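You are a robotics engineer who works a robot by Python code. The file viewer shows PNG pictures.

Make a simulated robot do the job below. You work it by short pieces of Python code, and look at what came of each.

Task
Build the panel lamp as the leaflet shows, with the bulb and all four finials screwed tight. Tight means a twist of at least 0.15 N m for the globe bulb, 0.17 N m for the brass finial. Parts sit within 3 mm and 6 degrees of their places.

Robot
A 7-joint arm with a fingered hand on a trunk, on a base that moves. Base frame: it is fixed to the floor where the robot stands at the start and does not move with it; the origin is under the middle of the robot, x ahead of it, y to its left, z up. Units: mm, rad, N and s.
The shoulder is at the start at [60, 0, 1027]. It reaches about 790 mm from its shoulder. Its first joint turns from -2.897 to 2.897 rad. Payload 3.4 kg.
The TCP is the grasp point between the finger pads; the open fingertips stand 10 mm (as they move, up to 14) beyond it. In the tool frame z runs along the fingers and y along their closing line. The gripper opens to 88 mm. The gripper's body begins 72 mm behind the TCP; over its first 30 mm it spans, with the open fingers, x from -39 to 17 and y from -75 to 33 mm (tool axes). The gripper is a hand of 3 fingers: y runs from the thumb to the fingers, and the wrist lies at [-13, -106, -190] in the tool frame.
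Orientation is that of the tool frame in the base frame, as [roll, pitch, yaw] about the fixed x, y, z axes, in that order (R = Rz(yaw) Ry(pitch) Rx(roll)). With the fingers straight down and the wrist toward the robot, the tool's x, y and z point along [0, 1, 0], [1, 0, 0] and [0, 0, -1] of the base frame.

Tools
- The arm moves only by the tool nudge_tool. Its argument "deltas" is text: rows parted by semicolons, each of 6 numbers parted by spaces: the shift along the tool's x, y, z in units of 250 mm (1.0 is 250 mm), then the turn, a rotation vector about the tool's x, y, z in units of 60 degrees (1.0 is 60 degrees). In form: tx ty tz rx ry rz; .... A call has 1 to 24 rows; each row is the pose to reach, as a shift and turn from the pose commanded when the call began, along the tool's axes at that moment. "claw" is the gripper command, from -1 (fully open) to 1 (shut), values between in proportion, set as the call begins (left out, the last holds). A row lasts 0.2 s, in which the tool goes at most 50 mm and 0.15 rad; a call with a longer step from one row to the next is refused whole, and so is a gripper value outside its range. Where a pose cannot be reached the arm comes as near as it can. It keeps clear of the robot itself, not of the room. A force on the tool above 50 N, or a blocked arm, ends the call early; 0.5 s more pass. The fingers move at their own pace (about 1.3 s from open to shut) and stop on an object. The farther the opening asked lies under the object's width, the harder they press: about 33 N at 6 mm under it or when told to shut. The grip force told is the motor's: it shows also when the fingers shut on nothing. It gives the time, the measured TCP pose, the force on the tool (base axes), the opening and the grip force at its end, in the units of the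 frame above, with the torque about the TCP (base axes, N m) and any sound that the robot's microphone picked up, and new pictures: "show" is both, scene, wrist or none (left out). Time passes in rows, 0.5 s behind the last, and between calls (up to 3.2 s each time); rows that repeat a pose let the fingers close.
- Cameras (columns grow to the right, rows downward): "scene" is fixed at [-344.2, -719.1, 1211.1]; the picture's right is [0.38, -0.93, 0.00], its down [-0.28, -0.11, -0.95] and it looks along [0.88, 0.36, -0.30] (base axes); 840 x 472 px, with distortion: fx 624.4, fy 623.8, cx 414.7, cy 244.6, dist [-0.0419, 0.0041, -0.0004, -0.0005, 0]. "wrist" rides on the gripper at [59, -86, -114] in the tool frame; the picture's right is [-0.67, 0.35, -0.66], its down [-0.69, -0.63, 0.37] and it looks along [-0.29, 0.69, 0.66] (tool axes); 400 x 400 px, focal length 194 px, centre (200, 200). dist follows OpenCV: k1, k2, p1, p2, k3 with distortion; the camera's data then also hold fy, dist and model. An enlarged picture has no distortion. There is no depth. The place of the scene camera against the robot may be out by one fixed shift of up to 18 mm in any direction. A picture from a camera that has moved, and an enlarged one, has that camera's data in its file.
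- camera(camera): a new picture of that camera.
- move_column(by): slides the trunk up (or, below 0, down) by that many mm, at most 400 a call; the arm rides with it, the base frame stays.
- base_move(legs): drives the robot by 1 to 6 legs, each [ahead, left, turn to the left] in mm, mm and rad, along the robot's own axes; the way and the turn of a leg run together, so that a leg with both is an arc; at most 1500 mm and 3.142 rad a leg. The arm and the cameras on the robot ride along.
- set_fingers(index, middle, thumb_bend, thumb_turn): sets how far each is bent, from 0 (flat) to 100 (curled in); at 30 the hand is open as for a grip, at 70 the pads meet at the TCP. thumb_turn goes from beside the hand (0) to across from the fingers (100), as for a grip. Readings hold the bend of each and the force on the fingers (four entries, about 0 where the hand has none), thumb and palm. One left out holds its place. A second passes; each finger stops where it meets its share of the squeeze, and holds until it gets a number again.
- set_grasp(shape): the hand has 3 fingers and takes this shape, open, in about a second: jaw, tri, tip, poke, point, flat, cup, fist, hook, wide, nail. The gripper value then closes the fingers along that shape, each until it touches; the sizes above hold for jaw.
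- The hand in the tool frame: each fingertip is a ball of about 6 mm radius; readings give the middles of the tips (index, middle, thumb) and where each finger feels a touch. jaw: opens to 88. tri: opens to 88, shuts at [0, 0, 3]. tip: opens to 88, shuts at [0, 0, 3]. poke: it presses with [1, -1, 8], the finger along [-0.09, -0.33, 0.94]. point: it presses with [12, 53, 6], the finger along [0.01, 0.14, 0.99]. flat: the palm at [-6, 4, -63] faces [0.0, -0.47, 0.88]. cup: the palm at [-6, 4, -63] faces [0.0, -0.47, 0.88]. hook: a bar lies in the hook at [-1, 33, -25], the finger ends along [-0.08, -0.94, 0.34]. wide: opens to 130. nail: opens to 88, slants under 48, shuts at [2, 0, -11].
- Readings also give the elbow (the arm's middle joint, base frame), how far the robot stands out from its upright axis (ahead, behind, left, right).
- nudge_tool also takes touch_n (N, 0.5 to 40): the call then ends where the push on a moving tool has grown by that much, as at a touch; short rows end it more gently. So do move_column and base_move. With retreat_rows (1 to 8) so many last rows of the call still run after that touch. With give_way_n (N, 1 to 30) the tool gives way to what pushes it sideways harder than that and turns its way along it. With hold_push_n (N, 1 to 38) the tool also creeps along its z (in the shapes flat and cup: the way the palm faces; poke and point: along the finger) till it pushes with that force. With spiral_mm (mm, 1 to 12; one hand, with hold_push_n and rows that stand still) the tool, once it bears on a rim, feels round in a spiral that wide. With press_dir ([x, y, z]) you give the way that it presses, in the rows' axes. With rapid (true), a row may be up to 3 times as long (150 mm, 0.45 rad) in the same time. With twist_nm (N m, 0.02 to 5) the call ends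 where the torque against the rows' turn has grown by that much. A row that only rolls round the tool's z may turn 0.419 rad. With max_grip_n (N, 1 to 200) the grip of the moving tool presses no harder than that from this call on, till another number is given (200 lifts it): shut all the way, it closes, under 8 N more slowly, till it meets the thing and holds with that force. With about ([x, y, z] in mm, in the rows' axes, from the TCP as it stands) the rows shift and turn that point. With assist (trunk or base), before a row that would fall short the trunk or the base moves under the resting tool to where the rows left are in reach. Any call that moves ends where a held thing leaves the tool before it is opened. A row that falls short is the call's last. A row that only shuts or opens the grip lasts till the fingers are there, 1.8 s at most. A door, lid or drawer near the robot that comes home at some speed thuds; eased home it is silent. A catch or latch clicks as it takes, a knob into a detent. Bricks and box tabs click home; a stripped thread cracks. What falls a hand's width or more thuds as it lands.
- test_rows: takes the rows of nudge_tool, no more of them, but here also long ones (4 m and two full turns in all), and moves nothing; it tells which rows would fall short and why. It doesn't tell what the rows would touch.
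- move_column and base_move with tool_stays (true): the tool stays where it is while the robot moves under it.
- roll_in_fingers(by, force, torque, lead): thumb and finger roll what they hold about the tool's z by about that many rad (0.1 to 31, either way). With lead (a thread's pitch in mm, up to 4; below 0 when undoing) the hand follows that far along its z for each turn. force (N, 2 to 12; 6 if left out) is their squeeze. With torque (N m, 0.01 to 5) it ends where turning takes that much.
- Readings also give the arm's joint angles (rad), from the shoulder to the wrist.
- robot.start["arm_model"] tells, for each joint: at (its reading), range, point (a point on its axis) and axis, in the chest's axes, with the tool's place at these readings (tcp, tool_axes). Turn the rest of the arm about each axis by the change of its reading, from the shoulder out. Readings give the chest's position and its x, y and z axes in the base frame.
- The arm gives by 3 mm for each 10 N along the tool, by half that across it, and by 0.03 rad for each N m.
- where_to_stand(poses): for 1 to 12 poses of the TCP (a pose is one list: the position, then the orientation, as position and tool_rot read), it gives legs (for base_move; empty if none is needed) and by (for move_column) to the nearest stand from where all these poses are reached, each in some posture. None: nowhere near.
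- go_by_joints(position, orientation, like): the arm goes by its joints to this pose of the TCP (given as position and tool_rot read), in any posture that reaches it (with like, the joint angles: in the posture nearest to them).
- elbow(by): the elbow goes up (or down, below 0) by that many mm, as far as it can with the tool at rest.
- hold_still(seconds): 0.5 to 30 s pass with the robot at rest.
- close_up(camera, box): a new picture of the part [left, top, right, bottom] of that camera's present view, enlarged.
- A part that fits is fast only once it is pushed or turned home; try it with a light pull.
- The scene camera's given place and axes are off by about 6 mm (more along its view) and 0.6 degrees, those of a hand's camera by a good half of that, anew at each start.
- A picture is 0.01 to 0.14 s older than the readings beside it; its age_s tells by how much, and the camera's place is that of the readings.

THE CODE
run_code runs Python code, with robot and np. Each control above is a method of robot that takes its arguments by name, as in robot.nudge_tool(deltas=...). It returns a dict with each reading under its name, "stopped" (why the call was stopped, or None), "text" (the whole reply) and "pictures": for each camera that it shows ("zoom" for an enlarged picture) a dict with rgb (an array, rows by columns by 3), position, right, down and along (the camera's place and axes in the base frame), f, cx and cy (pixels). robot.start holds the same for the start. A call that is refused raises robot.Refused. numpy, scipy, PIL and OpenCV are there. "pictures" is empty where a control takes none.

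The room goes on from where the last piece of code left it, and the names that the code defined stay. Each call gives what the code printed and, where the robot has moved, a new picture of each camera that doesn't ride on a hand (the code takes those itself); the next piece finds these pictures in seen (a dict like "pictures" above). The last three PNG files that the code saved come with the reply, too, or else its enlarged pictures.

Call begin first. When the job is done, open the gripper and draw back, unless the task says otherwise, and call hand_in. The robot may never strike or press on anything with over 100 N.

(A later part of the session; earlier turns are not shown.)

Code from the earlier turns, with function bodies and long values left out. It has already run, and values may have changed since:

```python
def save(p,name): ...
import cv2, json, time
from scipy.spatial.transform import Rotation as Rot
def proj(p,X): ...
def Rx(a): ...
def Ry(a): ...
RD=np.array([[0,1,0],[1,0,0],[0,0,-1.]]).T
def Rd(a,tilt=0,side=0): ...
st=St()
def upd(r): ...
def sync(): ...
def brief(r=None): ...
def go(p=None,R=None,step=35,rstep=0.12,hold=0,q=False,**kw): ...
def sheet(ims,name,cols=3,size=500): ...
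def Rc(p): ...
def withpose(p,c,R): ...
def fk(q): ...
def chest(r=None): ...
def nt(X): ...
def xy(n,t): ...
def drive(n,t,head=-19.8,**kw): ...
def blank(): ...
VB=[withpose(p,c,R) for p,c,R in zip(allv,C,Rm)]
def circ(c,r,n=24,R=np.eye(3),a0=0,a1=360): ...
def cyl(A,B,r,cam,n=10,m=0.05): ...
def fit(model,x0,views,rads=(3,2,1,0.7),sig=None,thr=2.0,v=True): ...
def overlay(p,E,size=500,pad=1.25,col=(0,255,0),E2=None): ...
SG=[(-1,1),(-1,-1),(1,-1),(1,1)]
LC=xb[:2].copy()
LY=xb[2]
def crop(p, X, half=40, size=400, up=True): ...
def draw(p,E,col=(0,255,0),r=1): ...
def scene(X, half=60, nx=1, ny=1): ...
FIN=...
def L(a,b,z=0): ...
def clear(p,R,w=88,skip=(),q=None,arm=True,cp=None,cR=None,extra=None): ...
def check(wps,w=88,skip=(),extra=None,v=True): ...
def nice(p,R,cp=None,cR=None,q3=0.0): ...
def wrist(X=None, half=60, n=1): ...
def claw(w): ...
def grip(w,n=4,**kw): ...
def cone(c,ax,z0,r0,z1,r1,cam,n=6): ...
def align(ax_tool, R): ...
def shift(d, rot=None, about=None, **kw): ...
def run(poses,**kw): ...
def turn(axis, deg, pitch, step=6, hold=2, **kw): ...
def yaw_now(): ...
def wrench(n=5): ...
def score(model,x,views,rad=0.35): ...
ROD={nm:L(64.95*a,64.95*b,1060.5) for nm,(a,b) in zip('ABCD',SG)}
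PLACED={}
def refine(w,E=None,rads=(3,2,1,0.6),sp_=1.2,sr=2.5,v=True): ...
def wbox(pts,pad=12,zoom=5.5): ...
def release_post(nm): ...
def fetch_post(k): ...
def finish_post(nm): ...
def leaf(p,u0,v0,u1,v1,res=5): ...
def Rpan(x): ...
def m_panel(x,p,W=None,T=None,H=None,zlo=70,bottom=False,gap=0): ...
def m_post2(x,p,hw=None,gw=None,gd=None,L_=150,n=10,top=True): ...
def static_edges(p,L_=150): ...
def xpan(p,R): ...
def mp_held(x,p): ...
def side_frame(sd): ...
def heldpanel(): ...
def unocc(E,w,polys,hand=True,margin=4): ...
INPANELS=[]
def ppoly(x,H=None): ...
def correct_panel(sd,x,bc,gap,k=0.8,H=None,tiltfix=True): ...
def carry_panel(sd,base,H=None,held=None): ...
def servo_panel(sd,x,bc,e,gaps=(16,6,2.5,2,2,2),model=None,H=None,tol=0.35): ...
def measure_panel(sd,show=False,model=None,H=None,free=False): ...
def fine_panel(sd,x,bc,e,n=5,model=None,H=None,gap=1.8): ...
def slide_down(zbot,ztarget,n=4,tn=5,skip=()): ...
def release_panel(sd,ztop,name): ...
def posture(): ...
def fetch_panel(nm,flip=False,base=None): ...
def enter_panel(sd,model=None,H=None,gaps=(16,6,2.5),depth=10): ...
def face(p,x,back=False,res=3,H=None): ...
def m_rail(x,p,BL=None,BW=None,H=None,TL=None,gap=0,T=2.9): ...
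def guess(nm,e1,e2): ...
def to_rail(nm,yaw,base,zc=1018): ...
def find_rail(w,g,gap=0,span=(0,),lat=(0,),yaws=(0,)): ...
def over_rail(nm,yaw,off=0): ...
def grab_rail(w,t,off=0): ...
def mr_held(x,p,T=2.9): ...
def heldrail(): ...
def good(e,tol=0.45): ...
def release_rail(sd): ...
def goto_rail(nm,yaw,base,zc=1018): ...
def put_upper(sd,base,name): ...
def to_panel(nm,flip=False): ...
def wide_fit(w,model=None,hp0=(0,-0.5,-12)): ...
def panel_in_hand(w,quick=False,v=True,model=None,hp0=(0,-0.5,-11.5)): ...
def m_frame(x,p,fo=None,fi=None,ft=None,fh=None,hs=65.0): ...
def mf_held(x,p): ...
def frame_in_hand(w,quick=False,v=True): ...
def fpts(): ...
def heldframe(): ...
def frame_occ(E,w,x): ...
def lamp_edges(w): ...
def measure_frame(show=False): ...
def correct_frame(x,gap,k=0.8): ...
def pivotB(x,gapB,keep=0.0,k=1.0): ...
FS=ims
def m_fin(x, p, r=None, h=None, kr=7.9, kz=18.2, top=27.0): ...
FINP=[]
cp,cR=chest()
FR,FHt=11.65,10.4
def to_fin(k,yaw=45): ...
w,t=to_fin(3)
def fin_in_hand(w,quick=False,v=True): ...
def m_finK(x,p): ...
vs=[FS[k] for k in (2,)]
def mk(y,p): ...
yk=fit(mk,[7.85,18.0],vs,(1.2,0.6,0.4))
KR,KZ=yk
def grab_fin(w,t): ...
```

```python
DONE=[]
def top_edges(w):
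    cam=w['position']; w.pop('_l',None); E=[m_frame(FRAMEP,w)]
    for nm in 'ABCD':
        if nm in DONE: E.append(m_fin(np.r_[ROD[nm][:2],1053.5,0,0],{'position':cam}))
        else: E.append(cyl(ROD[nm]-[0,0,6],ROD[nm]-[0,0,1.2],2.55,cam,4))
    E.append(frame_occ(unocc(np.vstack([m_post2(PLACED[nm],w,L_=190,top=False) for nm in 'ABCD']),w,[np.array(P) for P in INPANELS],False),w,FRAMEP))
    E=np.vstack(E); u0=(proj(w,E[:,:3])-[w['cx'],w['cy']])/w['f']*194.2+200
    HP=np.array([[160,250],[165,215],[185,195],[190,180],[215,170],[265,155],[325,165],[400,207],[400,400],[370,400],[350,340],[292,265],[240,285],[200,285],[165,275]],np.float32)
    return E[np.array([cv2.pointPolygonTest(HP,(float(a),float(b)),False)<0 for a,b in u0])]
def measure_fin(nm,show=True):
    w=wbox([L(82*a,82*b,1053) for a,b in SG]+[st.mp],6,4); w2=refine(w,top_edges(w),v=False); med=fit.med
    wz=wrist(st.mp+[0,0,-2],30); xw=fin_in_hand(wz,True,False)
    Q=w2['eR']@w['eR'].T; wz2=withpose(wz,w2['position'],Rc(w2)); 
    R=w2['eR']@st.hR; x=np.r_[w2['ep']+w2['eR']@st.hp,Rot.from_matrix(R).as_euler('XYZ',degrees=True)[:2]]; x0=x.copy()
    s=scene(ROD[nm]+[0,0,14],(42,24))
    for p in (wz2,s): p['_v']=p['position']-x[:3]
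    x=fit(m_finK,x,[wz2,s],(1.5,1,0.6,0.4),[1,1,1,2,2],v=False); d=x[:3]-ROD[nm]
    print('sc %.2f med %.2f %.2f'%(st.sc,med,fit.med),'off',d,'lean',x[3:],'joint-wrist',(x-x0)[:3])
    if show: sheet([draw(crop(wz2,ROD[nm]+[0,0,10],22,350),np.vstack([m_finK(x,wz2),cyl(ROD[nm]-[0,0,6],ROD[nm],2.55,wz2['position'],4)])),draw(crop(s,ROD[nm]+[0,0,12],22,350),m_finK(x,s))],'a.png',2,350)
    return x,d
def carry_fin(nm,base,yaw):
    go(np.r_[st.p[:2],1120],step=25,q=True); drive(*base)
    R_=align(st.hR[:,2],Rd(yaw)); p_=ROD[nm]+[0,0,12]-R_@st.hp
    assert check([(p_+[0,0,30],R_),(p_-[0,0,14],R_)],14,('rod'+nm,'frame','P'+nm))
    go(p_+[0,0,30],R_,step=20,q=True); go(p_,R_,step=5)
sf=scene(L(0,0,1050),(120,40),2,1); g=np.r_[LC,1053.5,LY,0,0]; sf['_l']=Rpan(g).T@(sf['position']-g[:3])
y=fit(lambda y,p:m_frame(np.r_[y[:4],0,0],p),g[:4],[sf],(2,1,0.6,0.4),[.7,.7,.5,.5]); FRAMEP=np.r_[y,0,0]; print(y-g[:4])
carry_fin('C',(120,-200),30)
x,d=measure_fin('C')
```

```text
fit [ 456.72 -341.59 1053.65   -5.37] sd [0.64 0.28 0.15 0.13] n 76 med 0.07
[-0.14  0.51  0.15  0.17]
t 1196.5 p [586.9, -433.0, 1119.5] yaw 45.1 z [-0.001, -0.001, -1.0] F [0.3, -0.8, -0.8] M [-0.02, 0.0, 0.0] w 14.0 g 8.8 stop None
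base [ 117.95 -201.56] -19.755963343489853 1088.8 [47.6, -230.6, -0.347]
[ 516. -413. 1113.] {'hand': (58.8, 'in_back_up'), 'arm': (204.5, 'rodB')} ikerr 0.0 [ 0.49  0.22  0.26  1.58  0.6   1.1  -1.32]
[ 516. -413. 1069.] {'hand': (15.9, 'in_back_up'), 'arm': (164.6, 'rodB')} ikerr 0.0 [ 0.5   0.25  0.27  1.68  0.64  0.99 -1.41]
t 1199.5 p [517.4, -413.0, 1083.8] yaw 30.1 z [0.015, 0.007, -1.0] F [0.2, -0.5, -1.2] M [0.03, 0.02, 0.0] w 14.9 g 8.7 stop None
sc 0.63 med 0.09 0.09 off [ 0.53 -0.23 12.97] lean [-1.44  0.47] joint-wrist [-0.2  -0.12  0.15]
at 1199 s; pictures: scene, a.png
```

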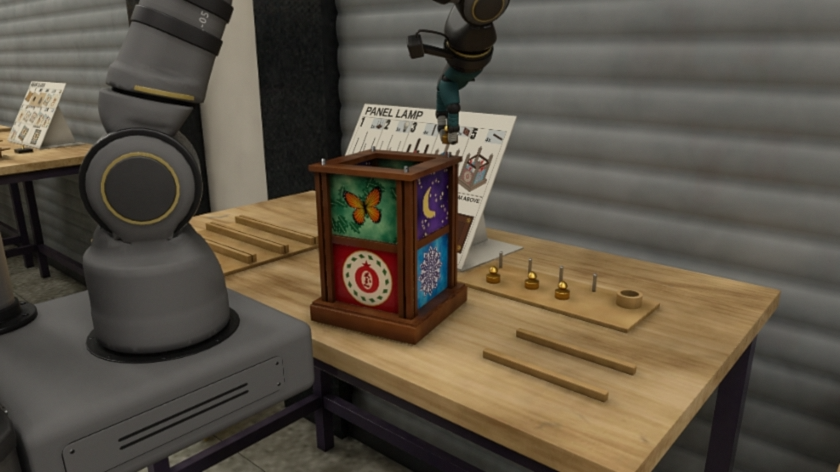

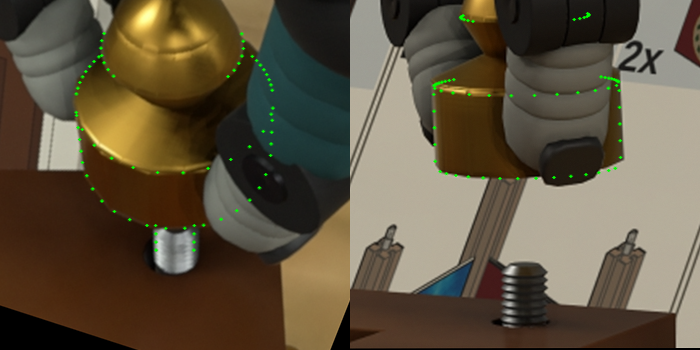

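```python
def seat_fin(nm,x,d):
    for i,gap in enumerate((4,1.8,1.8,1.8,1.8)):
        k=0.9 if i==0 else 0.65; R=Rx(x[3])@Ry(x[4]); dR=Rot.from_rotvec(-Rot.from_matrix(R).as_rotvec()*(0.7 if i<2 else 0)).as_matrix()
        shift([-k*d[0],-k*d[1],gap-d[2]],dR,x[:3],step=3,hold=1,q=True); x,d=measure_fin(nm)
        if gap<3 and np.linalg.norm(d[:2])<0.45: break
    r=shift([0,0,-d[2]-6],step=0.5,touch_n=2)
    r=upd(robot.hold_still(seconds=0.5)); print(r['mean force'],r['moment'],r.get('sound'))
    return measure_fin(nm)
x,d=seat_fin('C',x,d)
```

```text
sc 0.64 med 0.07 0.09 off [-0.16 -0.29  3.19] lean [ 0.34 -0.25] joint-wrist [-0.07 -0.    0.14]
sc 0.65 med 0.08 0.09 off [-0.31 -0.06  1.64] lean [-0.6   0.26] joint-wrist [ 0.04 -0.07 -0.13]
t 1204.1 p [516.5, -412.7, 1067.0] yaw 30.1 z [0.023, 0.016, -1.0] F [0.7, -0.5, -0.7] M [-0.03, 0.03, 0.0] w 15.2 g 7.7 stop stopped in row 14: the force on the tool changed by as much as was asked; the commanded pose now lies on the row's line, as far along as the tool got
[0.41, -1.73, -0.79] [-0.03, 0.0, 0.02] None
sc 0.65 med 0.08 0.08 off [-0.65  0.18 -3.35] lean [0.68 1.76] joint-wrist [-0.23 -0.03  0.23]
at 1205 s; pictures: scene, a.png
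```

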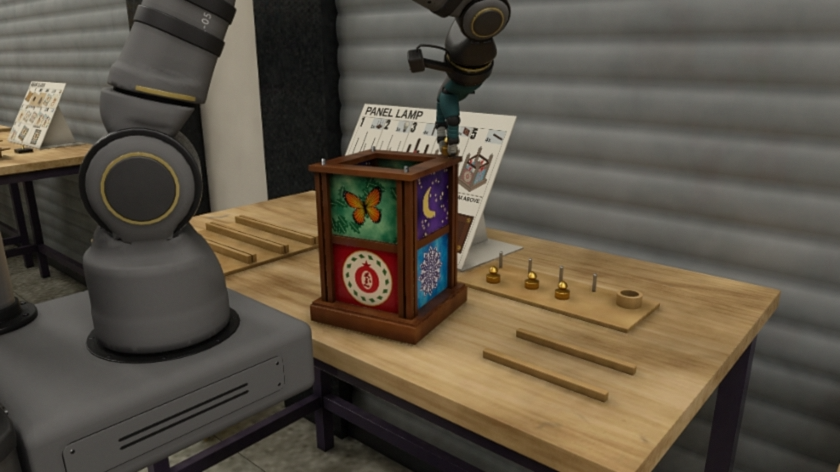

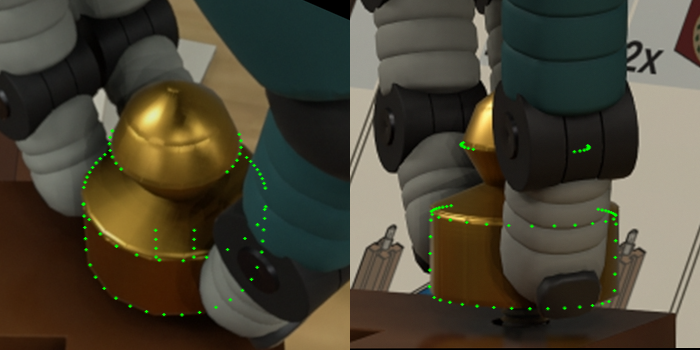

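```python
def fin_state(nm,z0,v=True):
    s=scene(ROD[nm]+[0,0,6],(36,20)); best=None
    for dz in (-1,0,1):
        x=np.r_[ROD[nm][:2],z0+dz,0,0]; s['_v']=s['position']-x[:3]
        x=fit(m_finK,x,[s],(1.2,0.7,0.4),[.3,.3,1,.3,.3],v=False); sc=score(m_finK,x,[s])
        if best is None or sc>best[0]: best=(sc,x)
    if v: print('finial %s bottom z %.2f'%(nm,best[1][2]),'off',best[1][:2]-ROD[nm][:2],'score %.2f'%best[0])
    return best[1],s
x0,s=fin_state('C',1057.2)
r=turn(ROD['C'],110,1.1,6,3,twist_nm=0.1); print(r.get('mean force'),r['finger forces'],r.get('sound'),r['joint angles'])
grip(36,5)
x1,s=fin_state('C',1056.8); save(draw(crop(s,ROD['C']+[0,0,5],20,350),m_finK(x1,s)),'a.png')
```

```text
finial C bottom z 1057.40 off [ 0.04 -0.09] score 0.57
t 1209.3 p [516.0, -413.8, 1066.8] yaw -80.0 z [0.008, -0.025, -1.0] F [1.6, -2.4, 0.3] M [-0.02, 0.0, 0.02] w 14.1 g 11.9 stop None
[1.75, -1.61, 0.63] [6.8, 6.4, 0.1, 0.0, 10.4, 0.0] None [0.065, 0.211, 0.293, 1.747, -0.798, 1.107, 1.611]
t 1211.5 p [514.7, -413.5, 1067.3] yaw -80.0 z [0.007, -0.024, -1.0] F [0.3, 0.5, -0.6] M [-0.02, 0.0, 0.02] w 36.1 g 0.0 stop None
   ff [0.0, 0.0, 0.1, 0.1, 0.1, 0.1] tips [[7.9, 23.4, 2.8], [-7.1, 23.5, 2.2], [-0.1, -24.8, 2.5]] bend [53.0, 54.0, 54.0, 100.0]
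finial C bottom z 1057.19 off [-0.03  0.05] score 0.74
at 1212 s; pictures: scene, a.png
```

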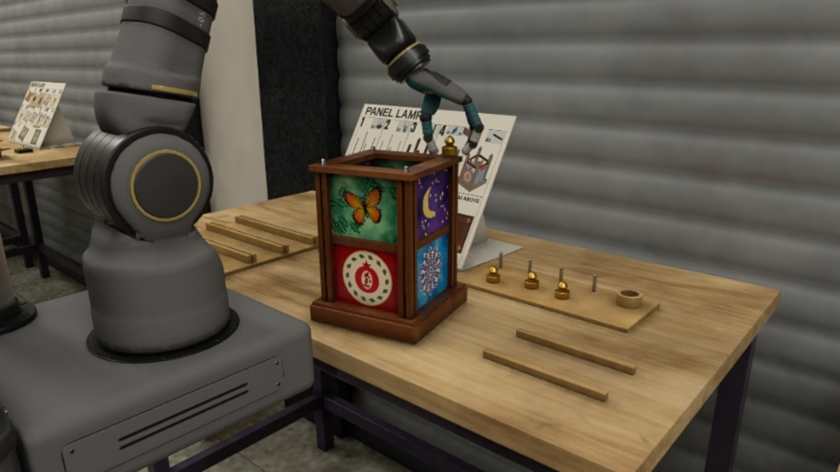

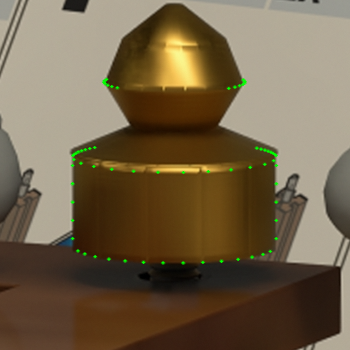

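```python
def Gf(nm,R,zb,dz=11.3): return np.r_[ROD[nm][:2],zb]-R@[0,-1.2,dz]
def swing_f(nm,a1,zb,**kw):
    a0=yaw_now(); n=int(np.ceil(abs(a1-a0)/7.5))+1; ps=[(Gf(nm,Rd(a),zb),Rd(a)) for a in np.linspace(a0,a1,n+1)[1:]]
    return run(ps,**kw)
PITCH=1.1
def strokes(nm,zb,a0=70,a1=-110,nmax=9):
    for k in range(nmax):
        if st.last['grip_width']<30: run([(st.p,st.R)]*5,claw=claw(36))
        r=swing_f(nm,a0,zb,touch_n=4)
        if r['stopped']: brief(r); return None,zb
        run([(st.p,st.R)]*6,claw=1,max_grip_n=13)
        for h in range(2):
            r=turn(ROD[nm],(a0-a1)/2,PITCH,5,2,twist_nm=0.09)
            if r.get('sound'): print('SOUND',r['sound'])
            if r['stopped']: break
        if r['stopped']:
            x,s=fin_state(nm,zb-0.3); return True,x[2]
        run([(st.p,st.R)]*5,claw=claw(36)); x,s=fin_state(nm,zb-0.5); zb=x[2]
    return False,zb
print(check([(Gf('C',Rd(a),1057),Rd(a)) for a in (-20,70)],36,('rodC','frame','PC','in_back_up','in_right_up')))
res,zb=strokes('C',x1[2]); print(res,zb); blank()
```

```text
[ 516. -413. 1068.] {'hand': (88.5, 'PD'), 'arm': (149.2, 'rodB')} ikerr 0.0 [ 0.33  0.03  0.27  1.94  0.06  0.52 -0.11]
[ 516. -412. 1068.] {'hand': (81.7, 'PD'), 'arm': (148.6, 'rodB')} ikerr 0.0 [ 0.5   0.56  0.38  1.26  0.44  1.48 -1.81]
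True
t 1223.1 p [516.4, -414.2, 1068.7] yaw -20.0 z [0.006, 0.003, -1.0] F [-1.4, -3.6, -1.0] M [0.01, -0.02, 0.03] w 14.1 g 13.0 stop None
t 1227.2 p [514.4, -412.7, 1067.9] yaw -110.0 z [0.002, 0.002, -1.0] F [-4.7, -1.1, 0.1] M [-0.02, 0.03, 0.01] w 14.5 g 13.0 stop None
finial C bottom z 1056.60 off [0.01 0.  ] score 0.63
t 1244.0 p [516.4, -414.3, 1068.4] yaw -20.2 z [0.003, 0.0, -1.0] F [0.8, -4.0, 0.1] M [-0.02, -0.04, 0.01] w 12.6 g 13.7 stop None
t 1248.1 p [514.7, -414.5, 1067.1] yaw -110.2 z [0.002, -0.001, -1.0] F [-4.7, -0.5, -0.6] M [-0.06, -0.01, 0.05] w 12.6 g 12.7 stop None
finial C bottom z 1056.16 off [-0.03  0.07] score 0.63
t 1263.7 p [516.9, -412.7, 1067.5] yaw -20.1 z [0.008, 0.001, -1.0] F [-2.4, -2.3, -0.2] M [0.04, 0.0, 0.03] w 14.2 g 13.1 stop None
t 1267.8 p [515.0, -412.8, 1067.1] yaw -109.8 z [0.007, 0.007, -1.0] F [-4.5, -0.2, 0.1] M [0.03, 0.0, 0.02] w 15.2 g 13.3 stop None
finial C bottom z 1055.69 off [-0.03  0.07] score 0.63
t 1282.8 p [516.7, -414.1, 1066.0] yaw -19.8 z [0.004, 0.006, -1.0] F [-1.6, -3.2, -0.1] M [-0.03, 0.01, 0.05] w 15.5 g 12.5 stop None
t 1286.9 p [514.3, -413.8, 1065.3] yaw -110.1 z [0.005, -0.004, -1.0] F [-4.1, -1.7, 0.6] M [-0.06, 0.02, 0.03] w 15.4 g 12.7 stop None
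finial C bottom z 1055.19 off [ 0.01 -0.03] score 0.65
t 1302.4 p [517.5, -414.4, 1066.4] yaw -20.3 z [0.004, 0.005, -1.0] F [0.0, -4.2, -0.1] M [0.01, -0.01, 0.04] w 15.9 g 12.9 stop None
t 1306.5 p [514.6, -413.8, 1065.3] yaw -110.0 z [0.004, 0.003, -1.0] F [-2.7, -2.9, 0.4] M [-0.02, 0.07, -0.02] w 15.4 g 12.8 stop None
finial C bottom z 1054.71 off [ 0.01 -0.03] score 0.64
t 1321.2 p [515.5, -414.2, 1065.3] yaw -20.1 z [-0.0, -0.002, -1.0] F [-3.0, -1.5, 0.8] M [-0.05, 0.03, 0.05] w 16.6 g 13.2 stop None
t 1325.3 p [514.8, -412.7, 1064.7] yaw -110.1 z [0.003, 0.002, -1.0] F [0.4, 2.5, -0.4] M [0.01, -0.01, 0.04] w 15.7 g 13.3 stop None
finial C bottom z 1054.94 off [ 0.01 -0.03] score 0.71
t 1340.0 p [516.2, -414.2, 1065.2] yaw -20.1 z [-0.0, 0.001, -1.0] F [-4.1, -0.1, 0.4] M [0.01, -0.01, 0.01] w 16.4 g 13.4 stop None
t 1344.1 p [515.3, -412.8, 1064.2] yaw -109.8 z [0.005, 0.003, -1.0] F [-0.9, 2.7, 0.4] M [0.01, 0.01, 0.01] w 15.8 g 13.3 stop None
finial C bottom z 1054.49 off [-0.01 -0.02] score 0.66
t 1360.4 p [517.2, -412.6, 1066.2] yaw -19.8 z [0.002, 0.003, -1.0] F [0.3, 1.5, -0.5] M [-0.02, 0.01, 0.05] w 14.7 g 13.0 stop None
t 1365.4 p [518.1, -413.7, 1070.9] yaw -88.5 z [0.016, -0.01, -1.0] F [1.1, 1.0, -2.7] M [-0.1, -0.03, 0.08] w 12.8 g 13.0 stop stopped in row 15: the torque grew by the amount asked; the commanded pose is now the measured one
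finial C bottom z 1053.82 off [ 0.02 -0.07] score 0.51
True 1053.8238864572504
at 1365 s; pictures: scene, z.png
```

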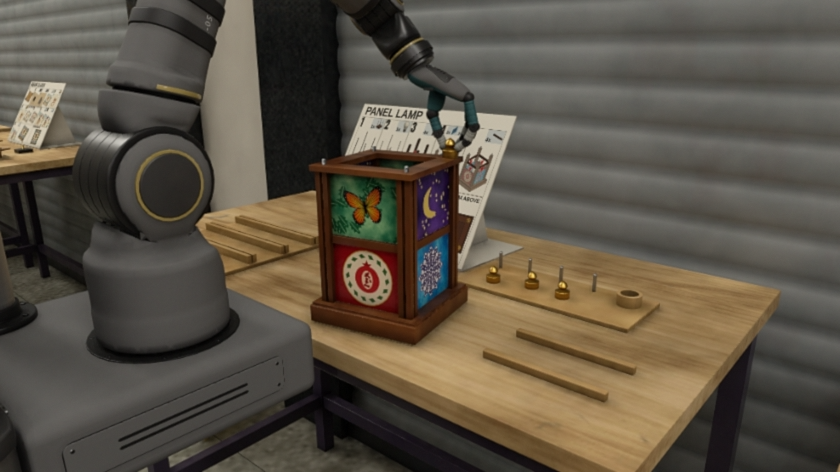

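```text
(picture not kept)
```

```python
import inspect
print(st.p,st.mp,yaw_now(),ROD,DONE)
```

```text
[ 518.1 -413.7 1070.9] [ 518.1 -413.7 1070.9] -88.46272453144384 {'A': array([ 398.48, -271.19, 1060.5 ]), 'B': array([ 385.95, -400.49, 1060.5 ]), 'C': array([ 515.24, -413.02, 1060.5 ]), 'D': array([ 527.77, -283.72, 1060.5 ])} []
at 1365 s; pictures: none, as the robot has not moved
```

```python
s=scene(ROD['C']+[0,0,6],(40,26)); w=wrist(ROD['C']+[0,0,3],35)
sheet([crop(s,ROD['C']+[0,0,6],30,450),crop(w,ROD['C']+[0,0,3],30,450)],'a.png',2,450)
print(st.last['text'])
```

```text
clock: 1365.4
position: [518.1, -413.7, 1070.9]
tool_rot: [3.131, -0.016, 0.027]
force: [1.1, 1.0, -2.7]
moment: [-0.1, -0.03, 0.08]
grip_width: 12.8
gripper_force: 13.0
shape: tri
bend: [70.0, 64.0, 63.0, 100.0]
finger forces: [4.9, 7.2, 0.0, 0.0, 11.3, 0.0]
fingertips: [[6.7, 6.7, 2.0], [-6.8, 13.3, 3.5], [-1.3, -12.3, 2.2]]
touch: [[4.2, 7.9, 7.6], [-5.6, 11.1, 8.8], [-2.4, -9.1, 0.8]]
joint angles: [0.0, 0.264, 0.234, 1.655, -0.763, 1.215, 1.698]
elbow: [198.3, -275.7, 1331.1]
joints allow a turn about the tool's z of: [1.222, -1.047]
trunk travel left (down, up): [-562.0, 28.0]
robot x, y, heading: [47.5, -230.7, -0.347]
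stands out: [543.0, 272.0, 278.0, 265.0]
chest position: [44.6, -229.5, 1088.1]
chest axes: [[0.9411, -0.3381, -0.0002], [0.3381, 0.9411, -0.0008], [0.0005, 0.0007, 1.0]]
stopped in row 15: the torque grew by the amount asked; the commanded pose is now the measured one
at 1365 s; pictures: a.png
```

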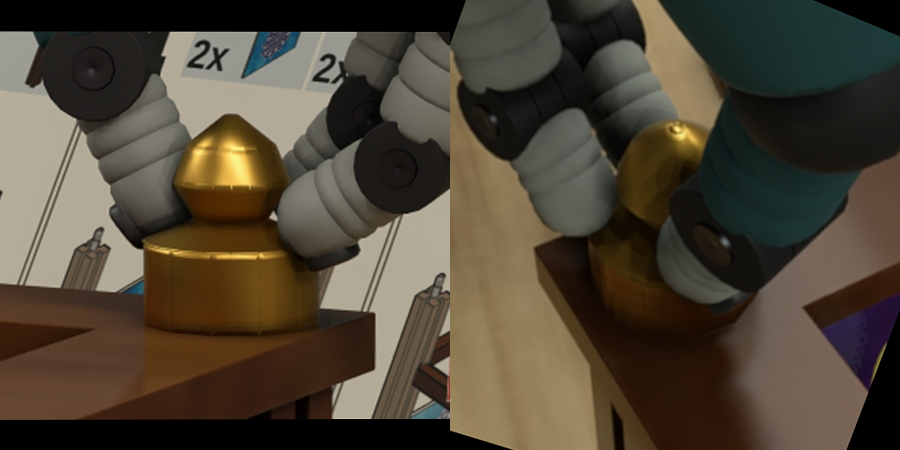

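```python
grip(36,6)
print(st.mp,st.last['force'],st.last['moment'])
x,s=fin_state('C',1053.7)
sheet([draw(crop(s,ROD['C']+[0,0,6],30,450),m_finK(x,s))],'a.png',1,450)
```

```text
t 1367.9 p [519.5, -415.8, 1069.7] yaw -88.6 z [0.016, -0.004, -1.0] F [0.5, -0.8, -0.5] M [-0.02, -0.01, -0.01] w 36.3 g 0.1 stop None
   ff [0.0, 0.0, 0.0, 0.0, 0.0, 0.1] tips [[8.0, 24.4, 3.1], [-6.6, 23.7, 2.9], [-0.5, -23.8, 2.6]] bend [54.0, 54.0, 53.0, 100.0]
[ 519.5 -415.8 1069.7] [0.5, -0.8, -0.5] [-0.02, -0.01, -0.01]
finial C bottom z 1054.15 off [ 0.03 -0.12] score 0.53
at 1368 s; pictures: scene, a.png
```

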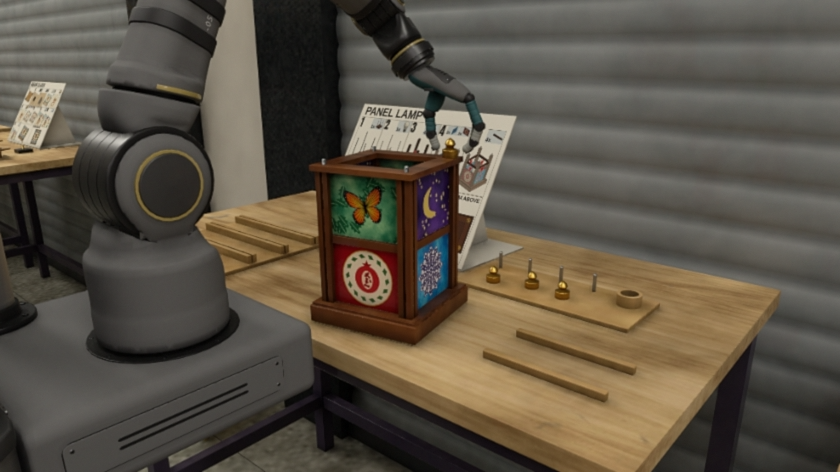

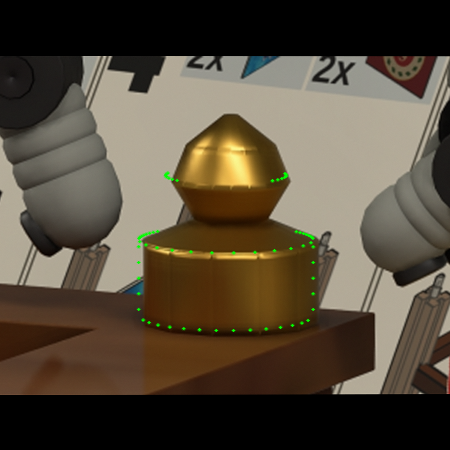

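```python
go(Gf('C',Rd(yaw_now()),1053.7)+[0,0,4],Rd(yaw_now()),step=2,q=True)
r=swing_f('C',30,1057.7,touch_n=4); brief(r); print(r['joint angles'])
r=go(Gf('C',Rd(30),1053.7),Rd(30),step=1,touch_n=2,hold=2)
print(st.mp-Gf('C',Rd(30),1053.7))
s=scene(ROD['C']+[0,0,6],(40,26)); w=wrist(ROD['C']+[0,0,3],35)
sheet([crop(s,ROD['C']+[0,0,3],30,450),crop(w,ROD['C']+[0,0,3],30,450)],'a.png',2,450)
```

```text
t 1372.6 p [516.9, -413.7, 1067.6] yaw 30.1 z [-0.003, 0.003, -1.0] F [-0.8, 1.1, -0.8] M [0.01, 0.01, -0.03] w 36.3 g 0.1 stop None
[0.482, 0.264, 0.26, 1.663, 0.609, 1.004, -1.388]
t 1374.0 p [518.2, -413.9, 1063.4] yaw 30.0 z [-0.003, 0.003, -1.0] F [0.1, 0.5, -0.8] M [0.0, 0.0, 0.02] w 36.3 g 0.1 stop None
[ 1.92 -1.48 -1.6 ]
at 1374 s; pictures: scene, a.png
```

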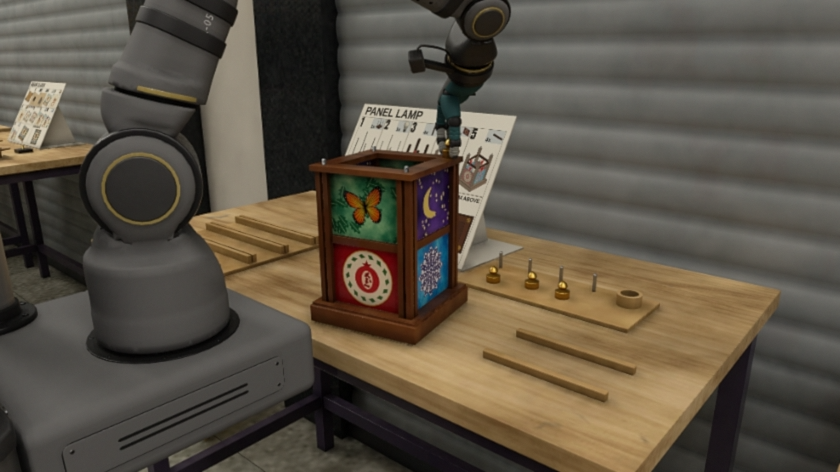

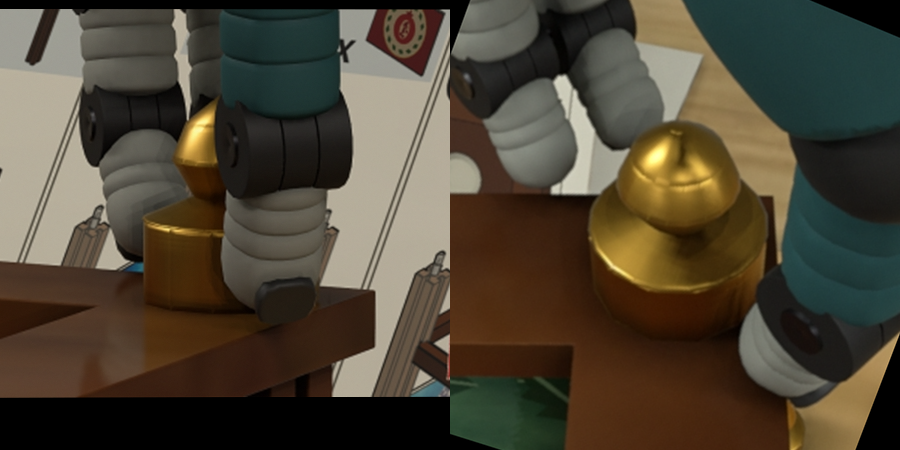

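```python
r=upd(robot.hold_still(seconds=0.5)); sync(); print(st.p,st.mp)
go(Gf('C',Rd(30),1052.9),Rd(30),step=1,hold=3)
print(st.mp-st.p)
F0,M0=wrench(4); print(F0,M0)
grip(0,8,max_grip_n=16)
F1,M1=wrench(4); print(F1,M1,st.mp-st.p, st.last['touch'])
s=scene(ROD['C']+[0,0,6],(40,26)); w=wrist(ROD['C']+[0,0,3],35)
sheet([crop(s,ROD['C']+[0,0,3],30,450),crop(w,ROD['C']+[0,0,3],30,450)],'a.png',2,450)
```

```text
[ 518.2 -413.9 1063.4] [ 518.2 -413.9 1063.4]
t 1375.8 p [514.1, -412.4, 1064.2] yaw 30.0 z [-0.003, 0.003, -1.0] F [-0.1, 0.7, 0.5] M [0.01, -0.02, 0.01] w 36.3 g 0.1 stop None
[-2.18  0.02  0.  ]
[ 0.14 -0.13  0.19] [-0.  0. -0.]
t 1380.5 p [514.1, -412.0, 1063.7] yaw 30.0 z [-0.001, 0.004, -1.0] F [-0.5, 1.8, 0.1] M [0.02, -0.02, 0.01] w 16.0 g 11.5 stop None
   ff [4.6, 5.2, 0.0, 0.1, 9.3, 0.0] tips [[7.1, 10.2, 3.0], [-7.7, 12.5, 2.6], [0.2, -17.2, 2.0]] bend [66.0, 64.0, 60.0, 100.0]
[-0.77  1.69 -0.06] [ 0.01 -0.05  0.  ] [-2.28  0.52 -0.5 ] [[4.7, 7.1, 3.4], [-6.3, 9.1, 3.3], [-0.4, -13.2, 1.2]]
at 1382 s; pictures: scene, a.png
```

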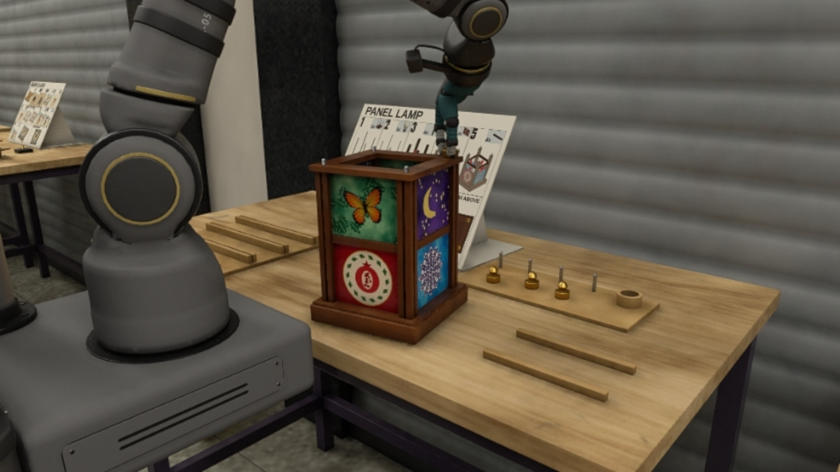

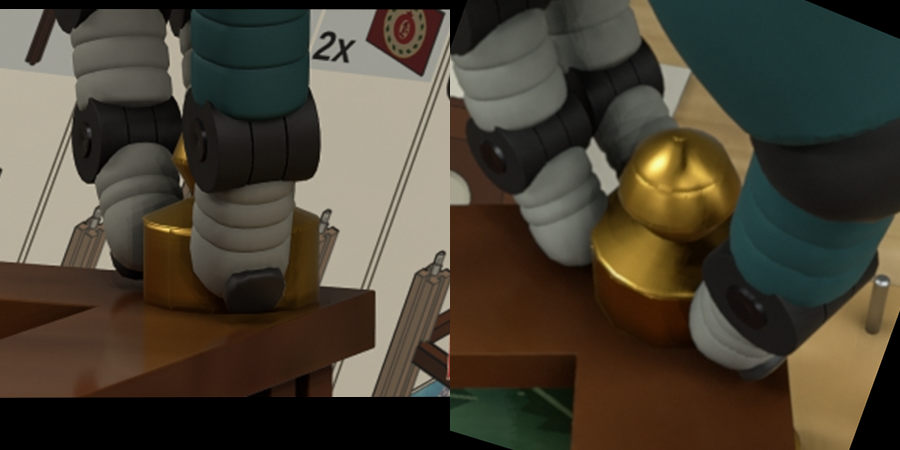

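```python
def ax_now():
    t=np.array(st.last['fingertips'])[:,:2]
    A=np.c_[2*t,np.ones(3)]; c=np.linalg.solve(A,(t**2).sum(1))[:2]
    return c
def Mz_axis(F,M,c):
    r=st.mR@np.r_[c,0]/1000.
    return (M-np.cross(r,F))[2]
c=ax_now(); print(c)
for i in range(6):
    a=st.p+st.R@np.r_[c,0]
    r=turn(a,4,1.0,2,2)
    F,M=wrench(3); print('   F',F,'M',M,'Mz axis %.3f'%Mz_axis(F,M,c),st.last['finger forces'],st.last['fingertips'],r.get('sound'))
    if M[2]>0.2: break
```

```text
[-2.37 -1.98]
t 1383.6 p [515.4, -411.3, 1064.1] yaw 26.0 z [-0.001, 0.003, -1.0] F [-2.3, 2.6, 0.4] M [0.01, -0.02, 0.0] w 15.5 g 15.4 stop None
   F [-1.93  2.05 -0.02] M [ 0.03 -0.05  0.03] Mz axis 0.041 [5.3, 8.5, 0.0, 0.0, 14.1, 0.0] [[7.5, 10.5, 2.8], [-7.2, 12.2, 2.8], [-1.0, -15.7, 2.2]] None
t 1386.0 p [515.2, -411.2, 1063.5] yaw 22.0 z [0.0, 0.003, -1.0] F [-1.4, 1.9, -0.1] M [0.01, -0.03, 0.07] w 13.5 g 16.3 stop None
   F [-1.6   2.07  0.08] M [ 0.06 -0.04  0.07] Mz axis 0.077 [4.7, 8.9, 0.0, 0.0, 13.2, 0.0] [[8.5, 8.9, 2.2], [-8.1, 12.0, 2.6], [-1.0, -15.7, 2.2]] None
t 1388.4 p [515.2, -411.4, 1063.3] yaw 18.4 z [0.005, 0.006, -1.0] F [-1.2, 3.8, -0.3] M [0.02, -0.03, 0.14] w 13.7 g 16.2 stop None
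   F [-1.16  3.66  0.05] M [ 0.05 -0.04  0.13] Mz axis 0.137 [5.2, 9.8, 0.1, 0.0, 13.8, 0.0] [[8.5, 8.9, 2.2], [-8.4, 12.6, 2.6], [0.7, -16.1, 2.2]] None
t 1390.8 p [515.4, -411.2, 1063.2] yaw 14.3 z [0.003, 0.006, -1.0] F [-1.5, 5.4, -0.2] M [0.01, -0.07, 0.12] w 13.7 g 15.7 stop None
   F [-1.38  5.63  0.25] M [ 0.03 -0.04  0.15] Mz axis 0.158 [5.7, 11.1, 0.0, 0.0, 14.4, 0.0] [[8.0, 10.2, 3.3], [-8.4, 12.6, 2.6], [-0.9, -16.6, 1.7]] None
t 1393.4 p [515.5, -411.3, 1063.2] yaw 10.3 z [-0.001, 0.007, -1.0] F [-0.6, 3.9, 0.3] M [0.04, -0.05, 0.18] w 14.3 g 16.1 stop None
   F [-0.14  3.66  0.03] M [ 0.03 -0.05  0.15] Mz axis 0.156 [4.8, 11.6, 0.0, 0.1, 13.7, 0.0] [[8.0, 10.2, 3.3], [-7.4, 13.4, 3.2], [-0.9, -16.6, 1.7]] None
t 1395.8 p [515.1, -411.6, 1063.6] yaw 6.4 z [0.003, 0.004, -1.0] F [-1.3, 1.9, -0.4] M [0.02, -0.04, 0.16] w 14.1 g 16.1 stop None
   F [-0.4   1.97 -0.06] M [ 0.02 -0.05  0.16] Mz axis 0.161 [5.0, 12.3, 0.0, 0.1, 14.6, 0.0] [[8.0, 10.2, 3.3], [-7.4, 13.4, 3.2], [1.0, -16.6, 1.3]] None
at 1397 s; pictures: scene
```

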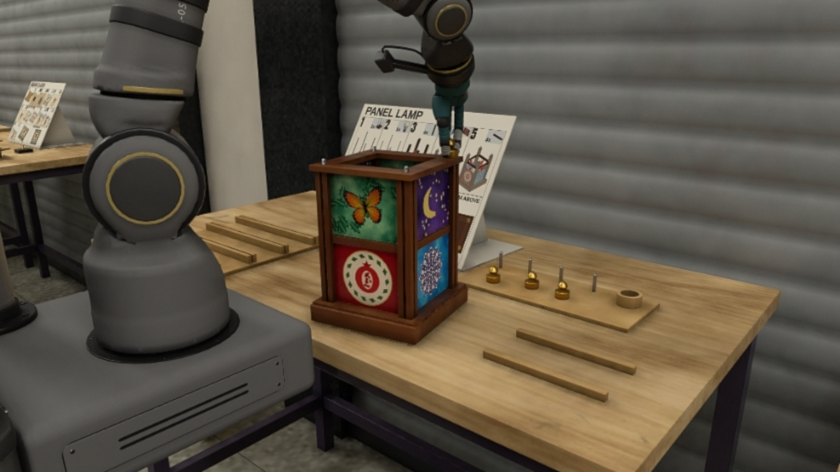

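```python
grip(0,5,max_grip_n=28)
F,M=wrench(3); print(F,M)
ims=[crop(scene(ROD['C']+[0,0,6],(40,26)),ROD['C']+[0,0,0],18,300)]
for i in range(5):
    a=st.p+st.R@np.r_[c,0]
    r=turn(a,3,1.0,1.5,2)
    F,M=wrench(4); print('   F',F,'M',M,'Mz axis %.3f'%Mz_axis(F,M,c),st.last['finger forces'],st.last['fingertips'],r.get('sound'))
    ims.append(crop(scene(ROD['C']+[0,0,6],(40,26)),ROD['C']+[0,0,0],18,300))
    if M[2]>0.24: break
sheet(ims,'a.png',3,300)
```

```text
t 1399.0 p [515.5, -413.0, 1063.9] yaw 6.1 z [0.004, 0.003, -1.0] F [1.1, -3.0, -2.7] M [-0.06, -0.11, 0.02] w 12.8 g 27.9 stop None
   ff [11.2, 19.6, 0.0, 0.1, 25.0, 0.1] tips [[8.3, 10.0, 3.2], [-7.9, 12.3, 2.8], [1.8, -14.8, 2.2]] bend [66.0, 65.0, 60.0, 100.0]
[ 0.03 -1.26 -2.45] [ 0.01 -0.08  0.06]
t 1401.4 p [515.9, -411.9, 1064.1] yaw 3.0 z [0.003, 0.002, -1.0] F [-3.0, -0.9, -1.6] M [0.0, -0.13, 0.05] w 11.3 g 28.5 stop None
   F [-2.68 -1.6  -2.41] M [-0.01 -0.13  0.02] Mz axis 0.021 [8.1, 18.9, 0.0, 0.1, 27.0, 0.0] [[9.1, 9.1, 3.6], [-7.6, 12.9, 3.3], [0.4, -16.0, 1.7]] None
t 1404.3 p [516.1, -411.6, 1064.2] yaw 0.1 z [0.003, 0.001, -1.0] F [-3.8, -1.5, -3.5] M [0.01, -0.16, 0.04] w 10.6 g 27.7 stop None
   F [-3.14 -0.91 -3.29] M [-0.01 -0.15  0.08] Mz axis 0.088 [10.7, 17.6, 0.0, 0.0, 27.5, 0.1] [[7.8, 9.6, 2.6], [-7.6, 12.9, 3.3], [-1.9, -16.4, 1.8]] None
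t 1407.3 p [516.1, -411.0, 1064.9] yaw -2.7 z [0.003, 0.002, -1.0] F [-1.9, 0.4, -1.3] M [-0.02, -0.12, 0.16] w 11.3 g 27.8 stop None
   F [-2.32  0.89 -0.82] M [-0.02 -0.17  0.17] Mz axis 0.175 [10.8, 19.1, 0.0, 0.0, 27.9, 0.1] [[8.2, 8.0, 3.0], [-7.6, 12.9, 3.3], [-1.9, -16.4, 1.8]] None
t 1410.3 p [516.2, -411.4, 1064.9] yaw -5.7 z [0.001, -0.001, -1.0] F [-1.8, 2.0, -0.4] M [0.01, -0.08, 0.16] w 11.3 g 28.2 stop None
   F [-2.21  1.56 -0.61] M [-0.01 -0.11  0.14] Mz axis 0.143 [10.6, 17.5, 0.1, 0.0, 26.5, 0.0] [[8.1, 8.8, 2.8], [-7.6, 12.9, 3.3], [-0.5, -16.4, 2.2]] None
t 1413.3 p [516.5, -412.9, 1064.2] yaw -8.6 z [0.004, 0.002, -1.0] F [-2.3, -0.8, -3.5] M [-0.04, -0.1, 0.11] w 11.5 g 27.9 stop None
   F [-2.18 -0.67 -3.47] M [-0.05 -0.11  0.08] Mz axis 0.083 [12.1, 21.7, 0.1, 0.0, 28.6, 0.0] [[8.1, 8.8, 2.8], [-7.2, 12.5, 3.8], [-0.5, -16.4, 2.2]] None
at 1415 s; pictures: scene, a.png
```

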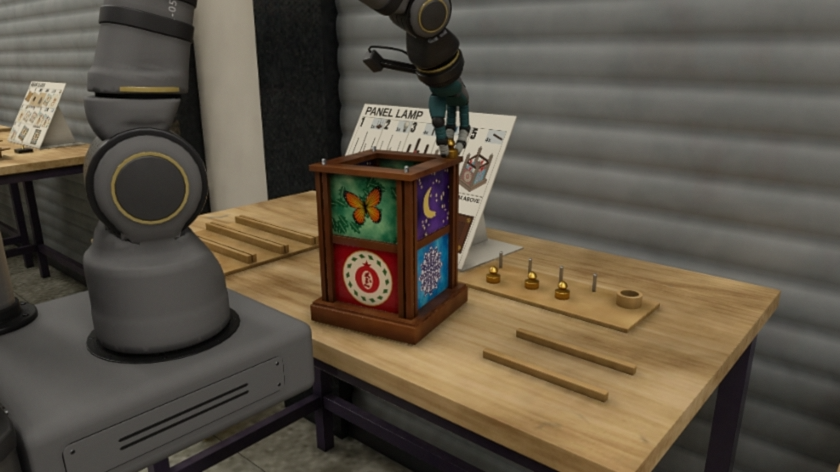

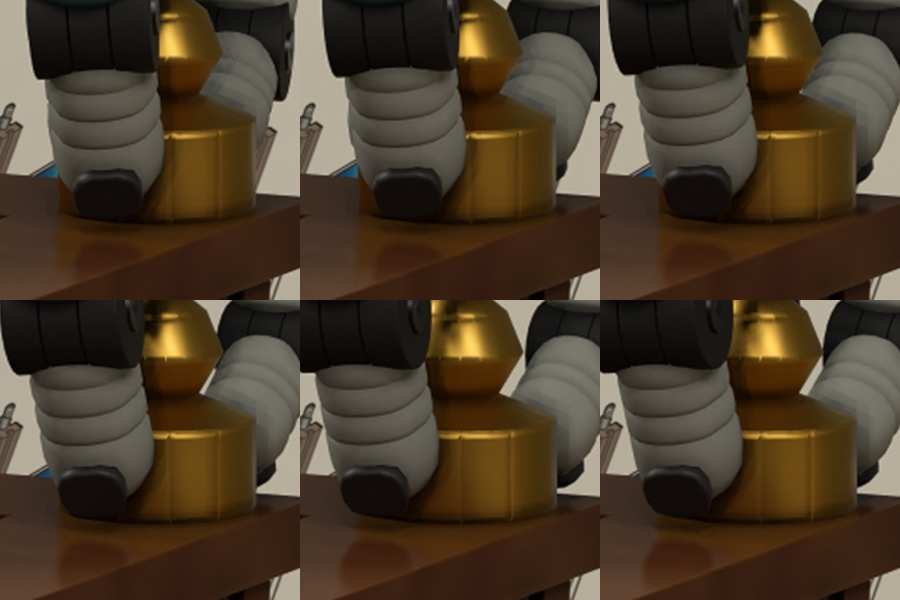

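```python
ims=[crop(scene(ROD['C']+[0,0,6],(40,26)),ROD['C']+[0,0,0],18,300)]
for i in range(2):
    F,M=wrench(2); m0=M[2]
    a=st.p+st.R@np.r_[-0.5,-2,0]
    r=turn(a,14,1.0,2,1,twist_nm=max(0.05,0.26-m0))
    F,M=wrench(3); print('   F',F,'M',M,'Mz axis %.3f'%Mz_axis(F,M,c),st.last['finger forces'],st.last['fingertips'],r.get('sound'))
    ims.append(crop(scene(ROD['C']+[0,0,6],(40,26)),ROD['C']+[0,0,0],18,300))
    if r['stopped']: break
sheet(ims,'a.png',3,300)
```

```text
t 1418.5 p [517.0, -412.5, 1064.4] yaw -22.4 z [0.004, 0.0, -1.0] F [-2.3, 2.0, -1.1] M [0.01, -0.07, 0.19] w 10.7 g 28.2 stop None
   F [ 3.5  -1.92 -0.23] M [-0.   -0.03  0.1 ] Mz axis 0.086 [0.0, 8.1, 0.0, 0.0, 0.0, 0.0] [[7.1, 4.7, 3.5], [-7.7, -2.8, -0.3], [6.6, 2.8, -1.8]] None
t 1422.0 p [522.3, -415.2, 1069.6] yaw -22.7 z [0.012, -0.004, -1.0] F [6.0, -2.9, -1.8] M [0.0, -0.03, 0.04] w 0.0 g 27.8 stop stopped in row 1: the held thing left the tool; the commanded pose is now the measured one
   F [ 5.39 -2.07 -2.06] M [-0.   -0.05  0.07] Mz axis 0.060 [0.0, 0.0, 0.0, 0.0, 0.0, 0.0] [[7.7, -0.3, 2.4], [-8.0, -6.0, -0.1], [1.1, 7.0, -2.9]] None
at 1424 s; pictures: scene, a.png
```

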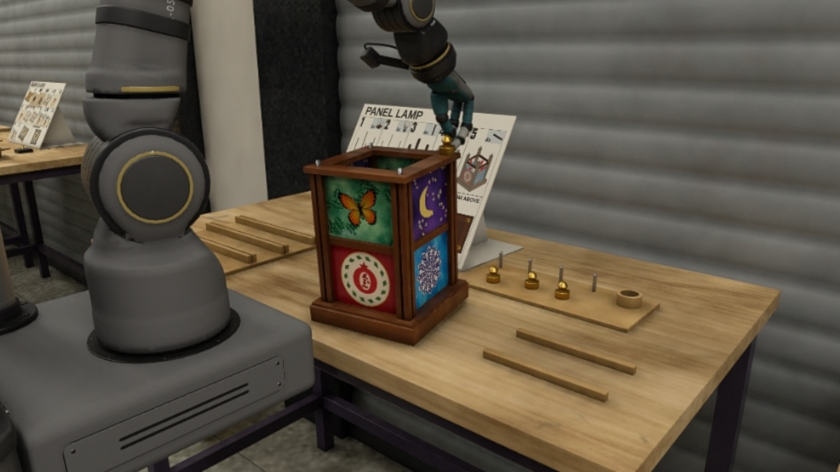

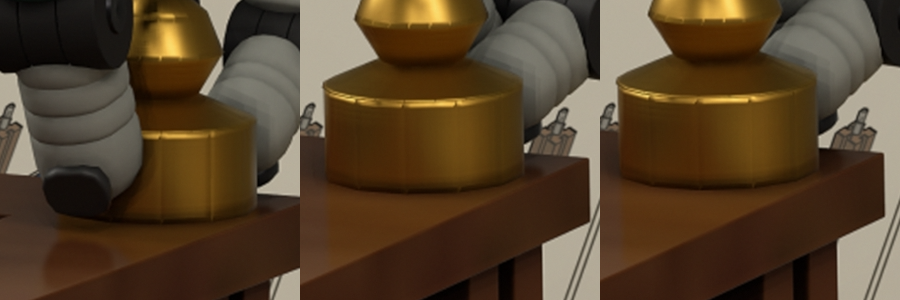

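```python
s=scene(ROD['C']+[0,0,6],(60,40)); w=wrist(ROD['C']+[0,0,3],45)
s2=scene(L(0,0,835),(160,70))
sheet([crop(s,ROD['C']+[0,0,10],40,450),crop(w,ROD['C']+[0,0,3],45,450)],'a.png',2,450)
save(s2,'b.png')
print(st.last['text'])
```

```text
clock: 1423.8
position: [522.3, -415.2, 1069.6]
tool_rot: [3.129, -0.001, 1.175]
force: [5.3, -1.5, -2.4]
mean force: [5.58, -2.18, -2.33]
moment: [0.0, -0.02, 0.07]
grip_width: 0.0
gripper_force: 28.3
shape: tri
bend: [71.0, 74.0, 80.0, 100.0]
finger forces: [0.0, 0.0, 0.0, 0.0, 0.0, 0.0]
fingertips: [[7.7, -0.3, 2.4], [-8.0, -6.0, -0.1], [1.1, 7.0, -2.9]]
joint angles: [0.267, 0.037, 0.208, 1.937, -0.003, 0.51, -0.005]
elbow: [140.1, -268.5, 1349.0]
trunk travel left (down, up): [-562.0, 28.0]
robot x, y, heading: [47.6, -230.8, -0.347]
stands out: [546.0, 272.0, 278.0, 265.0]
chest position: [44.9, -229.3, 1087.2]
chest axes: [[0.9411, -0.338, -0.0007], [0.338, 0.9411, -0.0005], [0.0008, 0.0003, 1.0]]
at 1426 s; pictures: a.png, b.png
```

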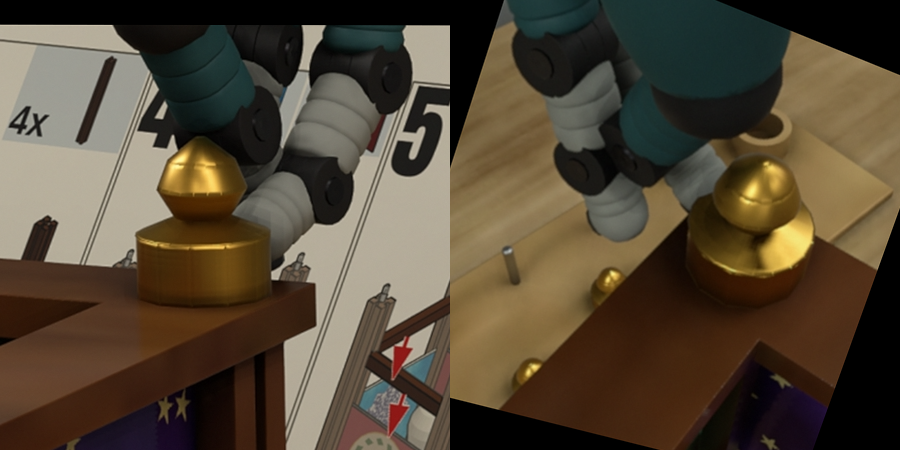

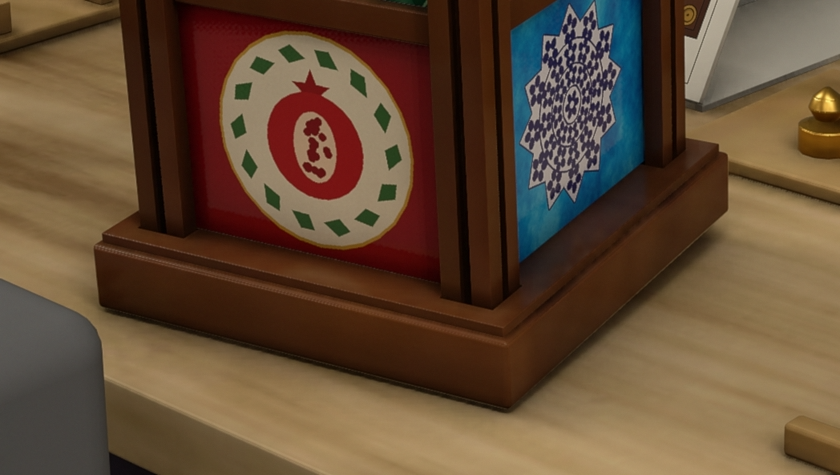

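```python
sync()
for i in range(4):
    r=shift(np.array([0.98,-0.18,0])*5,step=0.6,hold=1); print(r.get('sound'), r.get('mean force'))
    if np.linalg.norm(r['force'][:2])<1.2 and i>1: break
F,M=wrench(2); print(F,M)
s=scene(ROD['C']+[0,0,6],(60,40)); w=wrist(ROD['C']+[0,0,3],45)
sheet([crop(s,ROD['C']+[0,0,10],40,450),crop(w,ROD['C']+[0,0,3],45,450)],'a.png',2,450)
```

```text
t 1430.7 p [527.9, -415.2, 1071.2] yaw -22.7 z [0.017, -0.006, -1.0] F [7.1, -2.6, 2.2] M [-0.03, -0.05, 0.07] w 0.0 g 24.0 stop None
None None
t 1433.0 p [531.5, -417.9, 1069.3] yaw -22.7 z [0.015, -0.005, -1.0] F [6.4, -2.0, -1.8] M [0.03, -0.05, 0.08] w 0.0 g 27.6 stop None
None None
t 1435.2 p [534.6, -417.7, 1068.4] yaw -22.9 z [0.014, -0.005, -1.0] F [2.9, -0.9, -1.5] M [0.0, -0.03, -0.01] w 0.0 g 28.1 stop None
None None
t 1438.3 p [539.0, -417.6, 1066.7] yaw -22.8 z [0.008, -0.003, -1.0] F [0.3, -0.1, 0.6] M [0.02, 0.01, 0.01] w 0.0 g 28.3 stop None
None None
[ 0.33 -0.08  0.08] [ 0.03 -0.01  0.  ]
at 1439 s; pictures: scene, a.png
```

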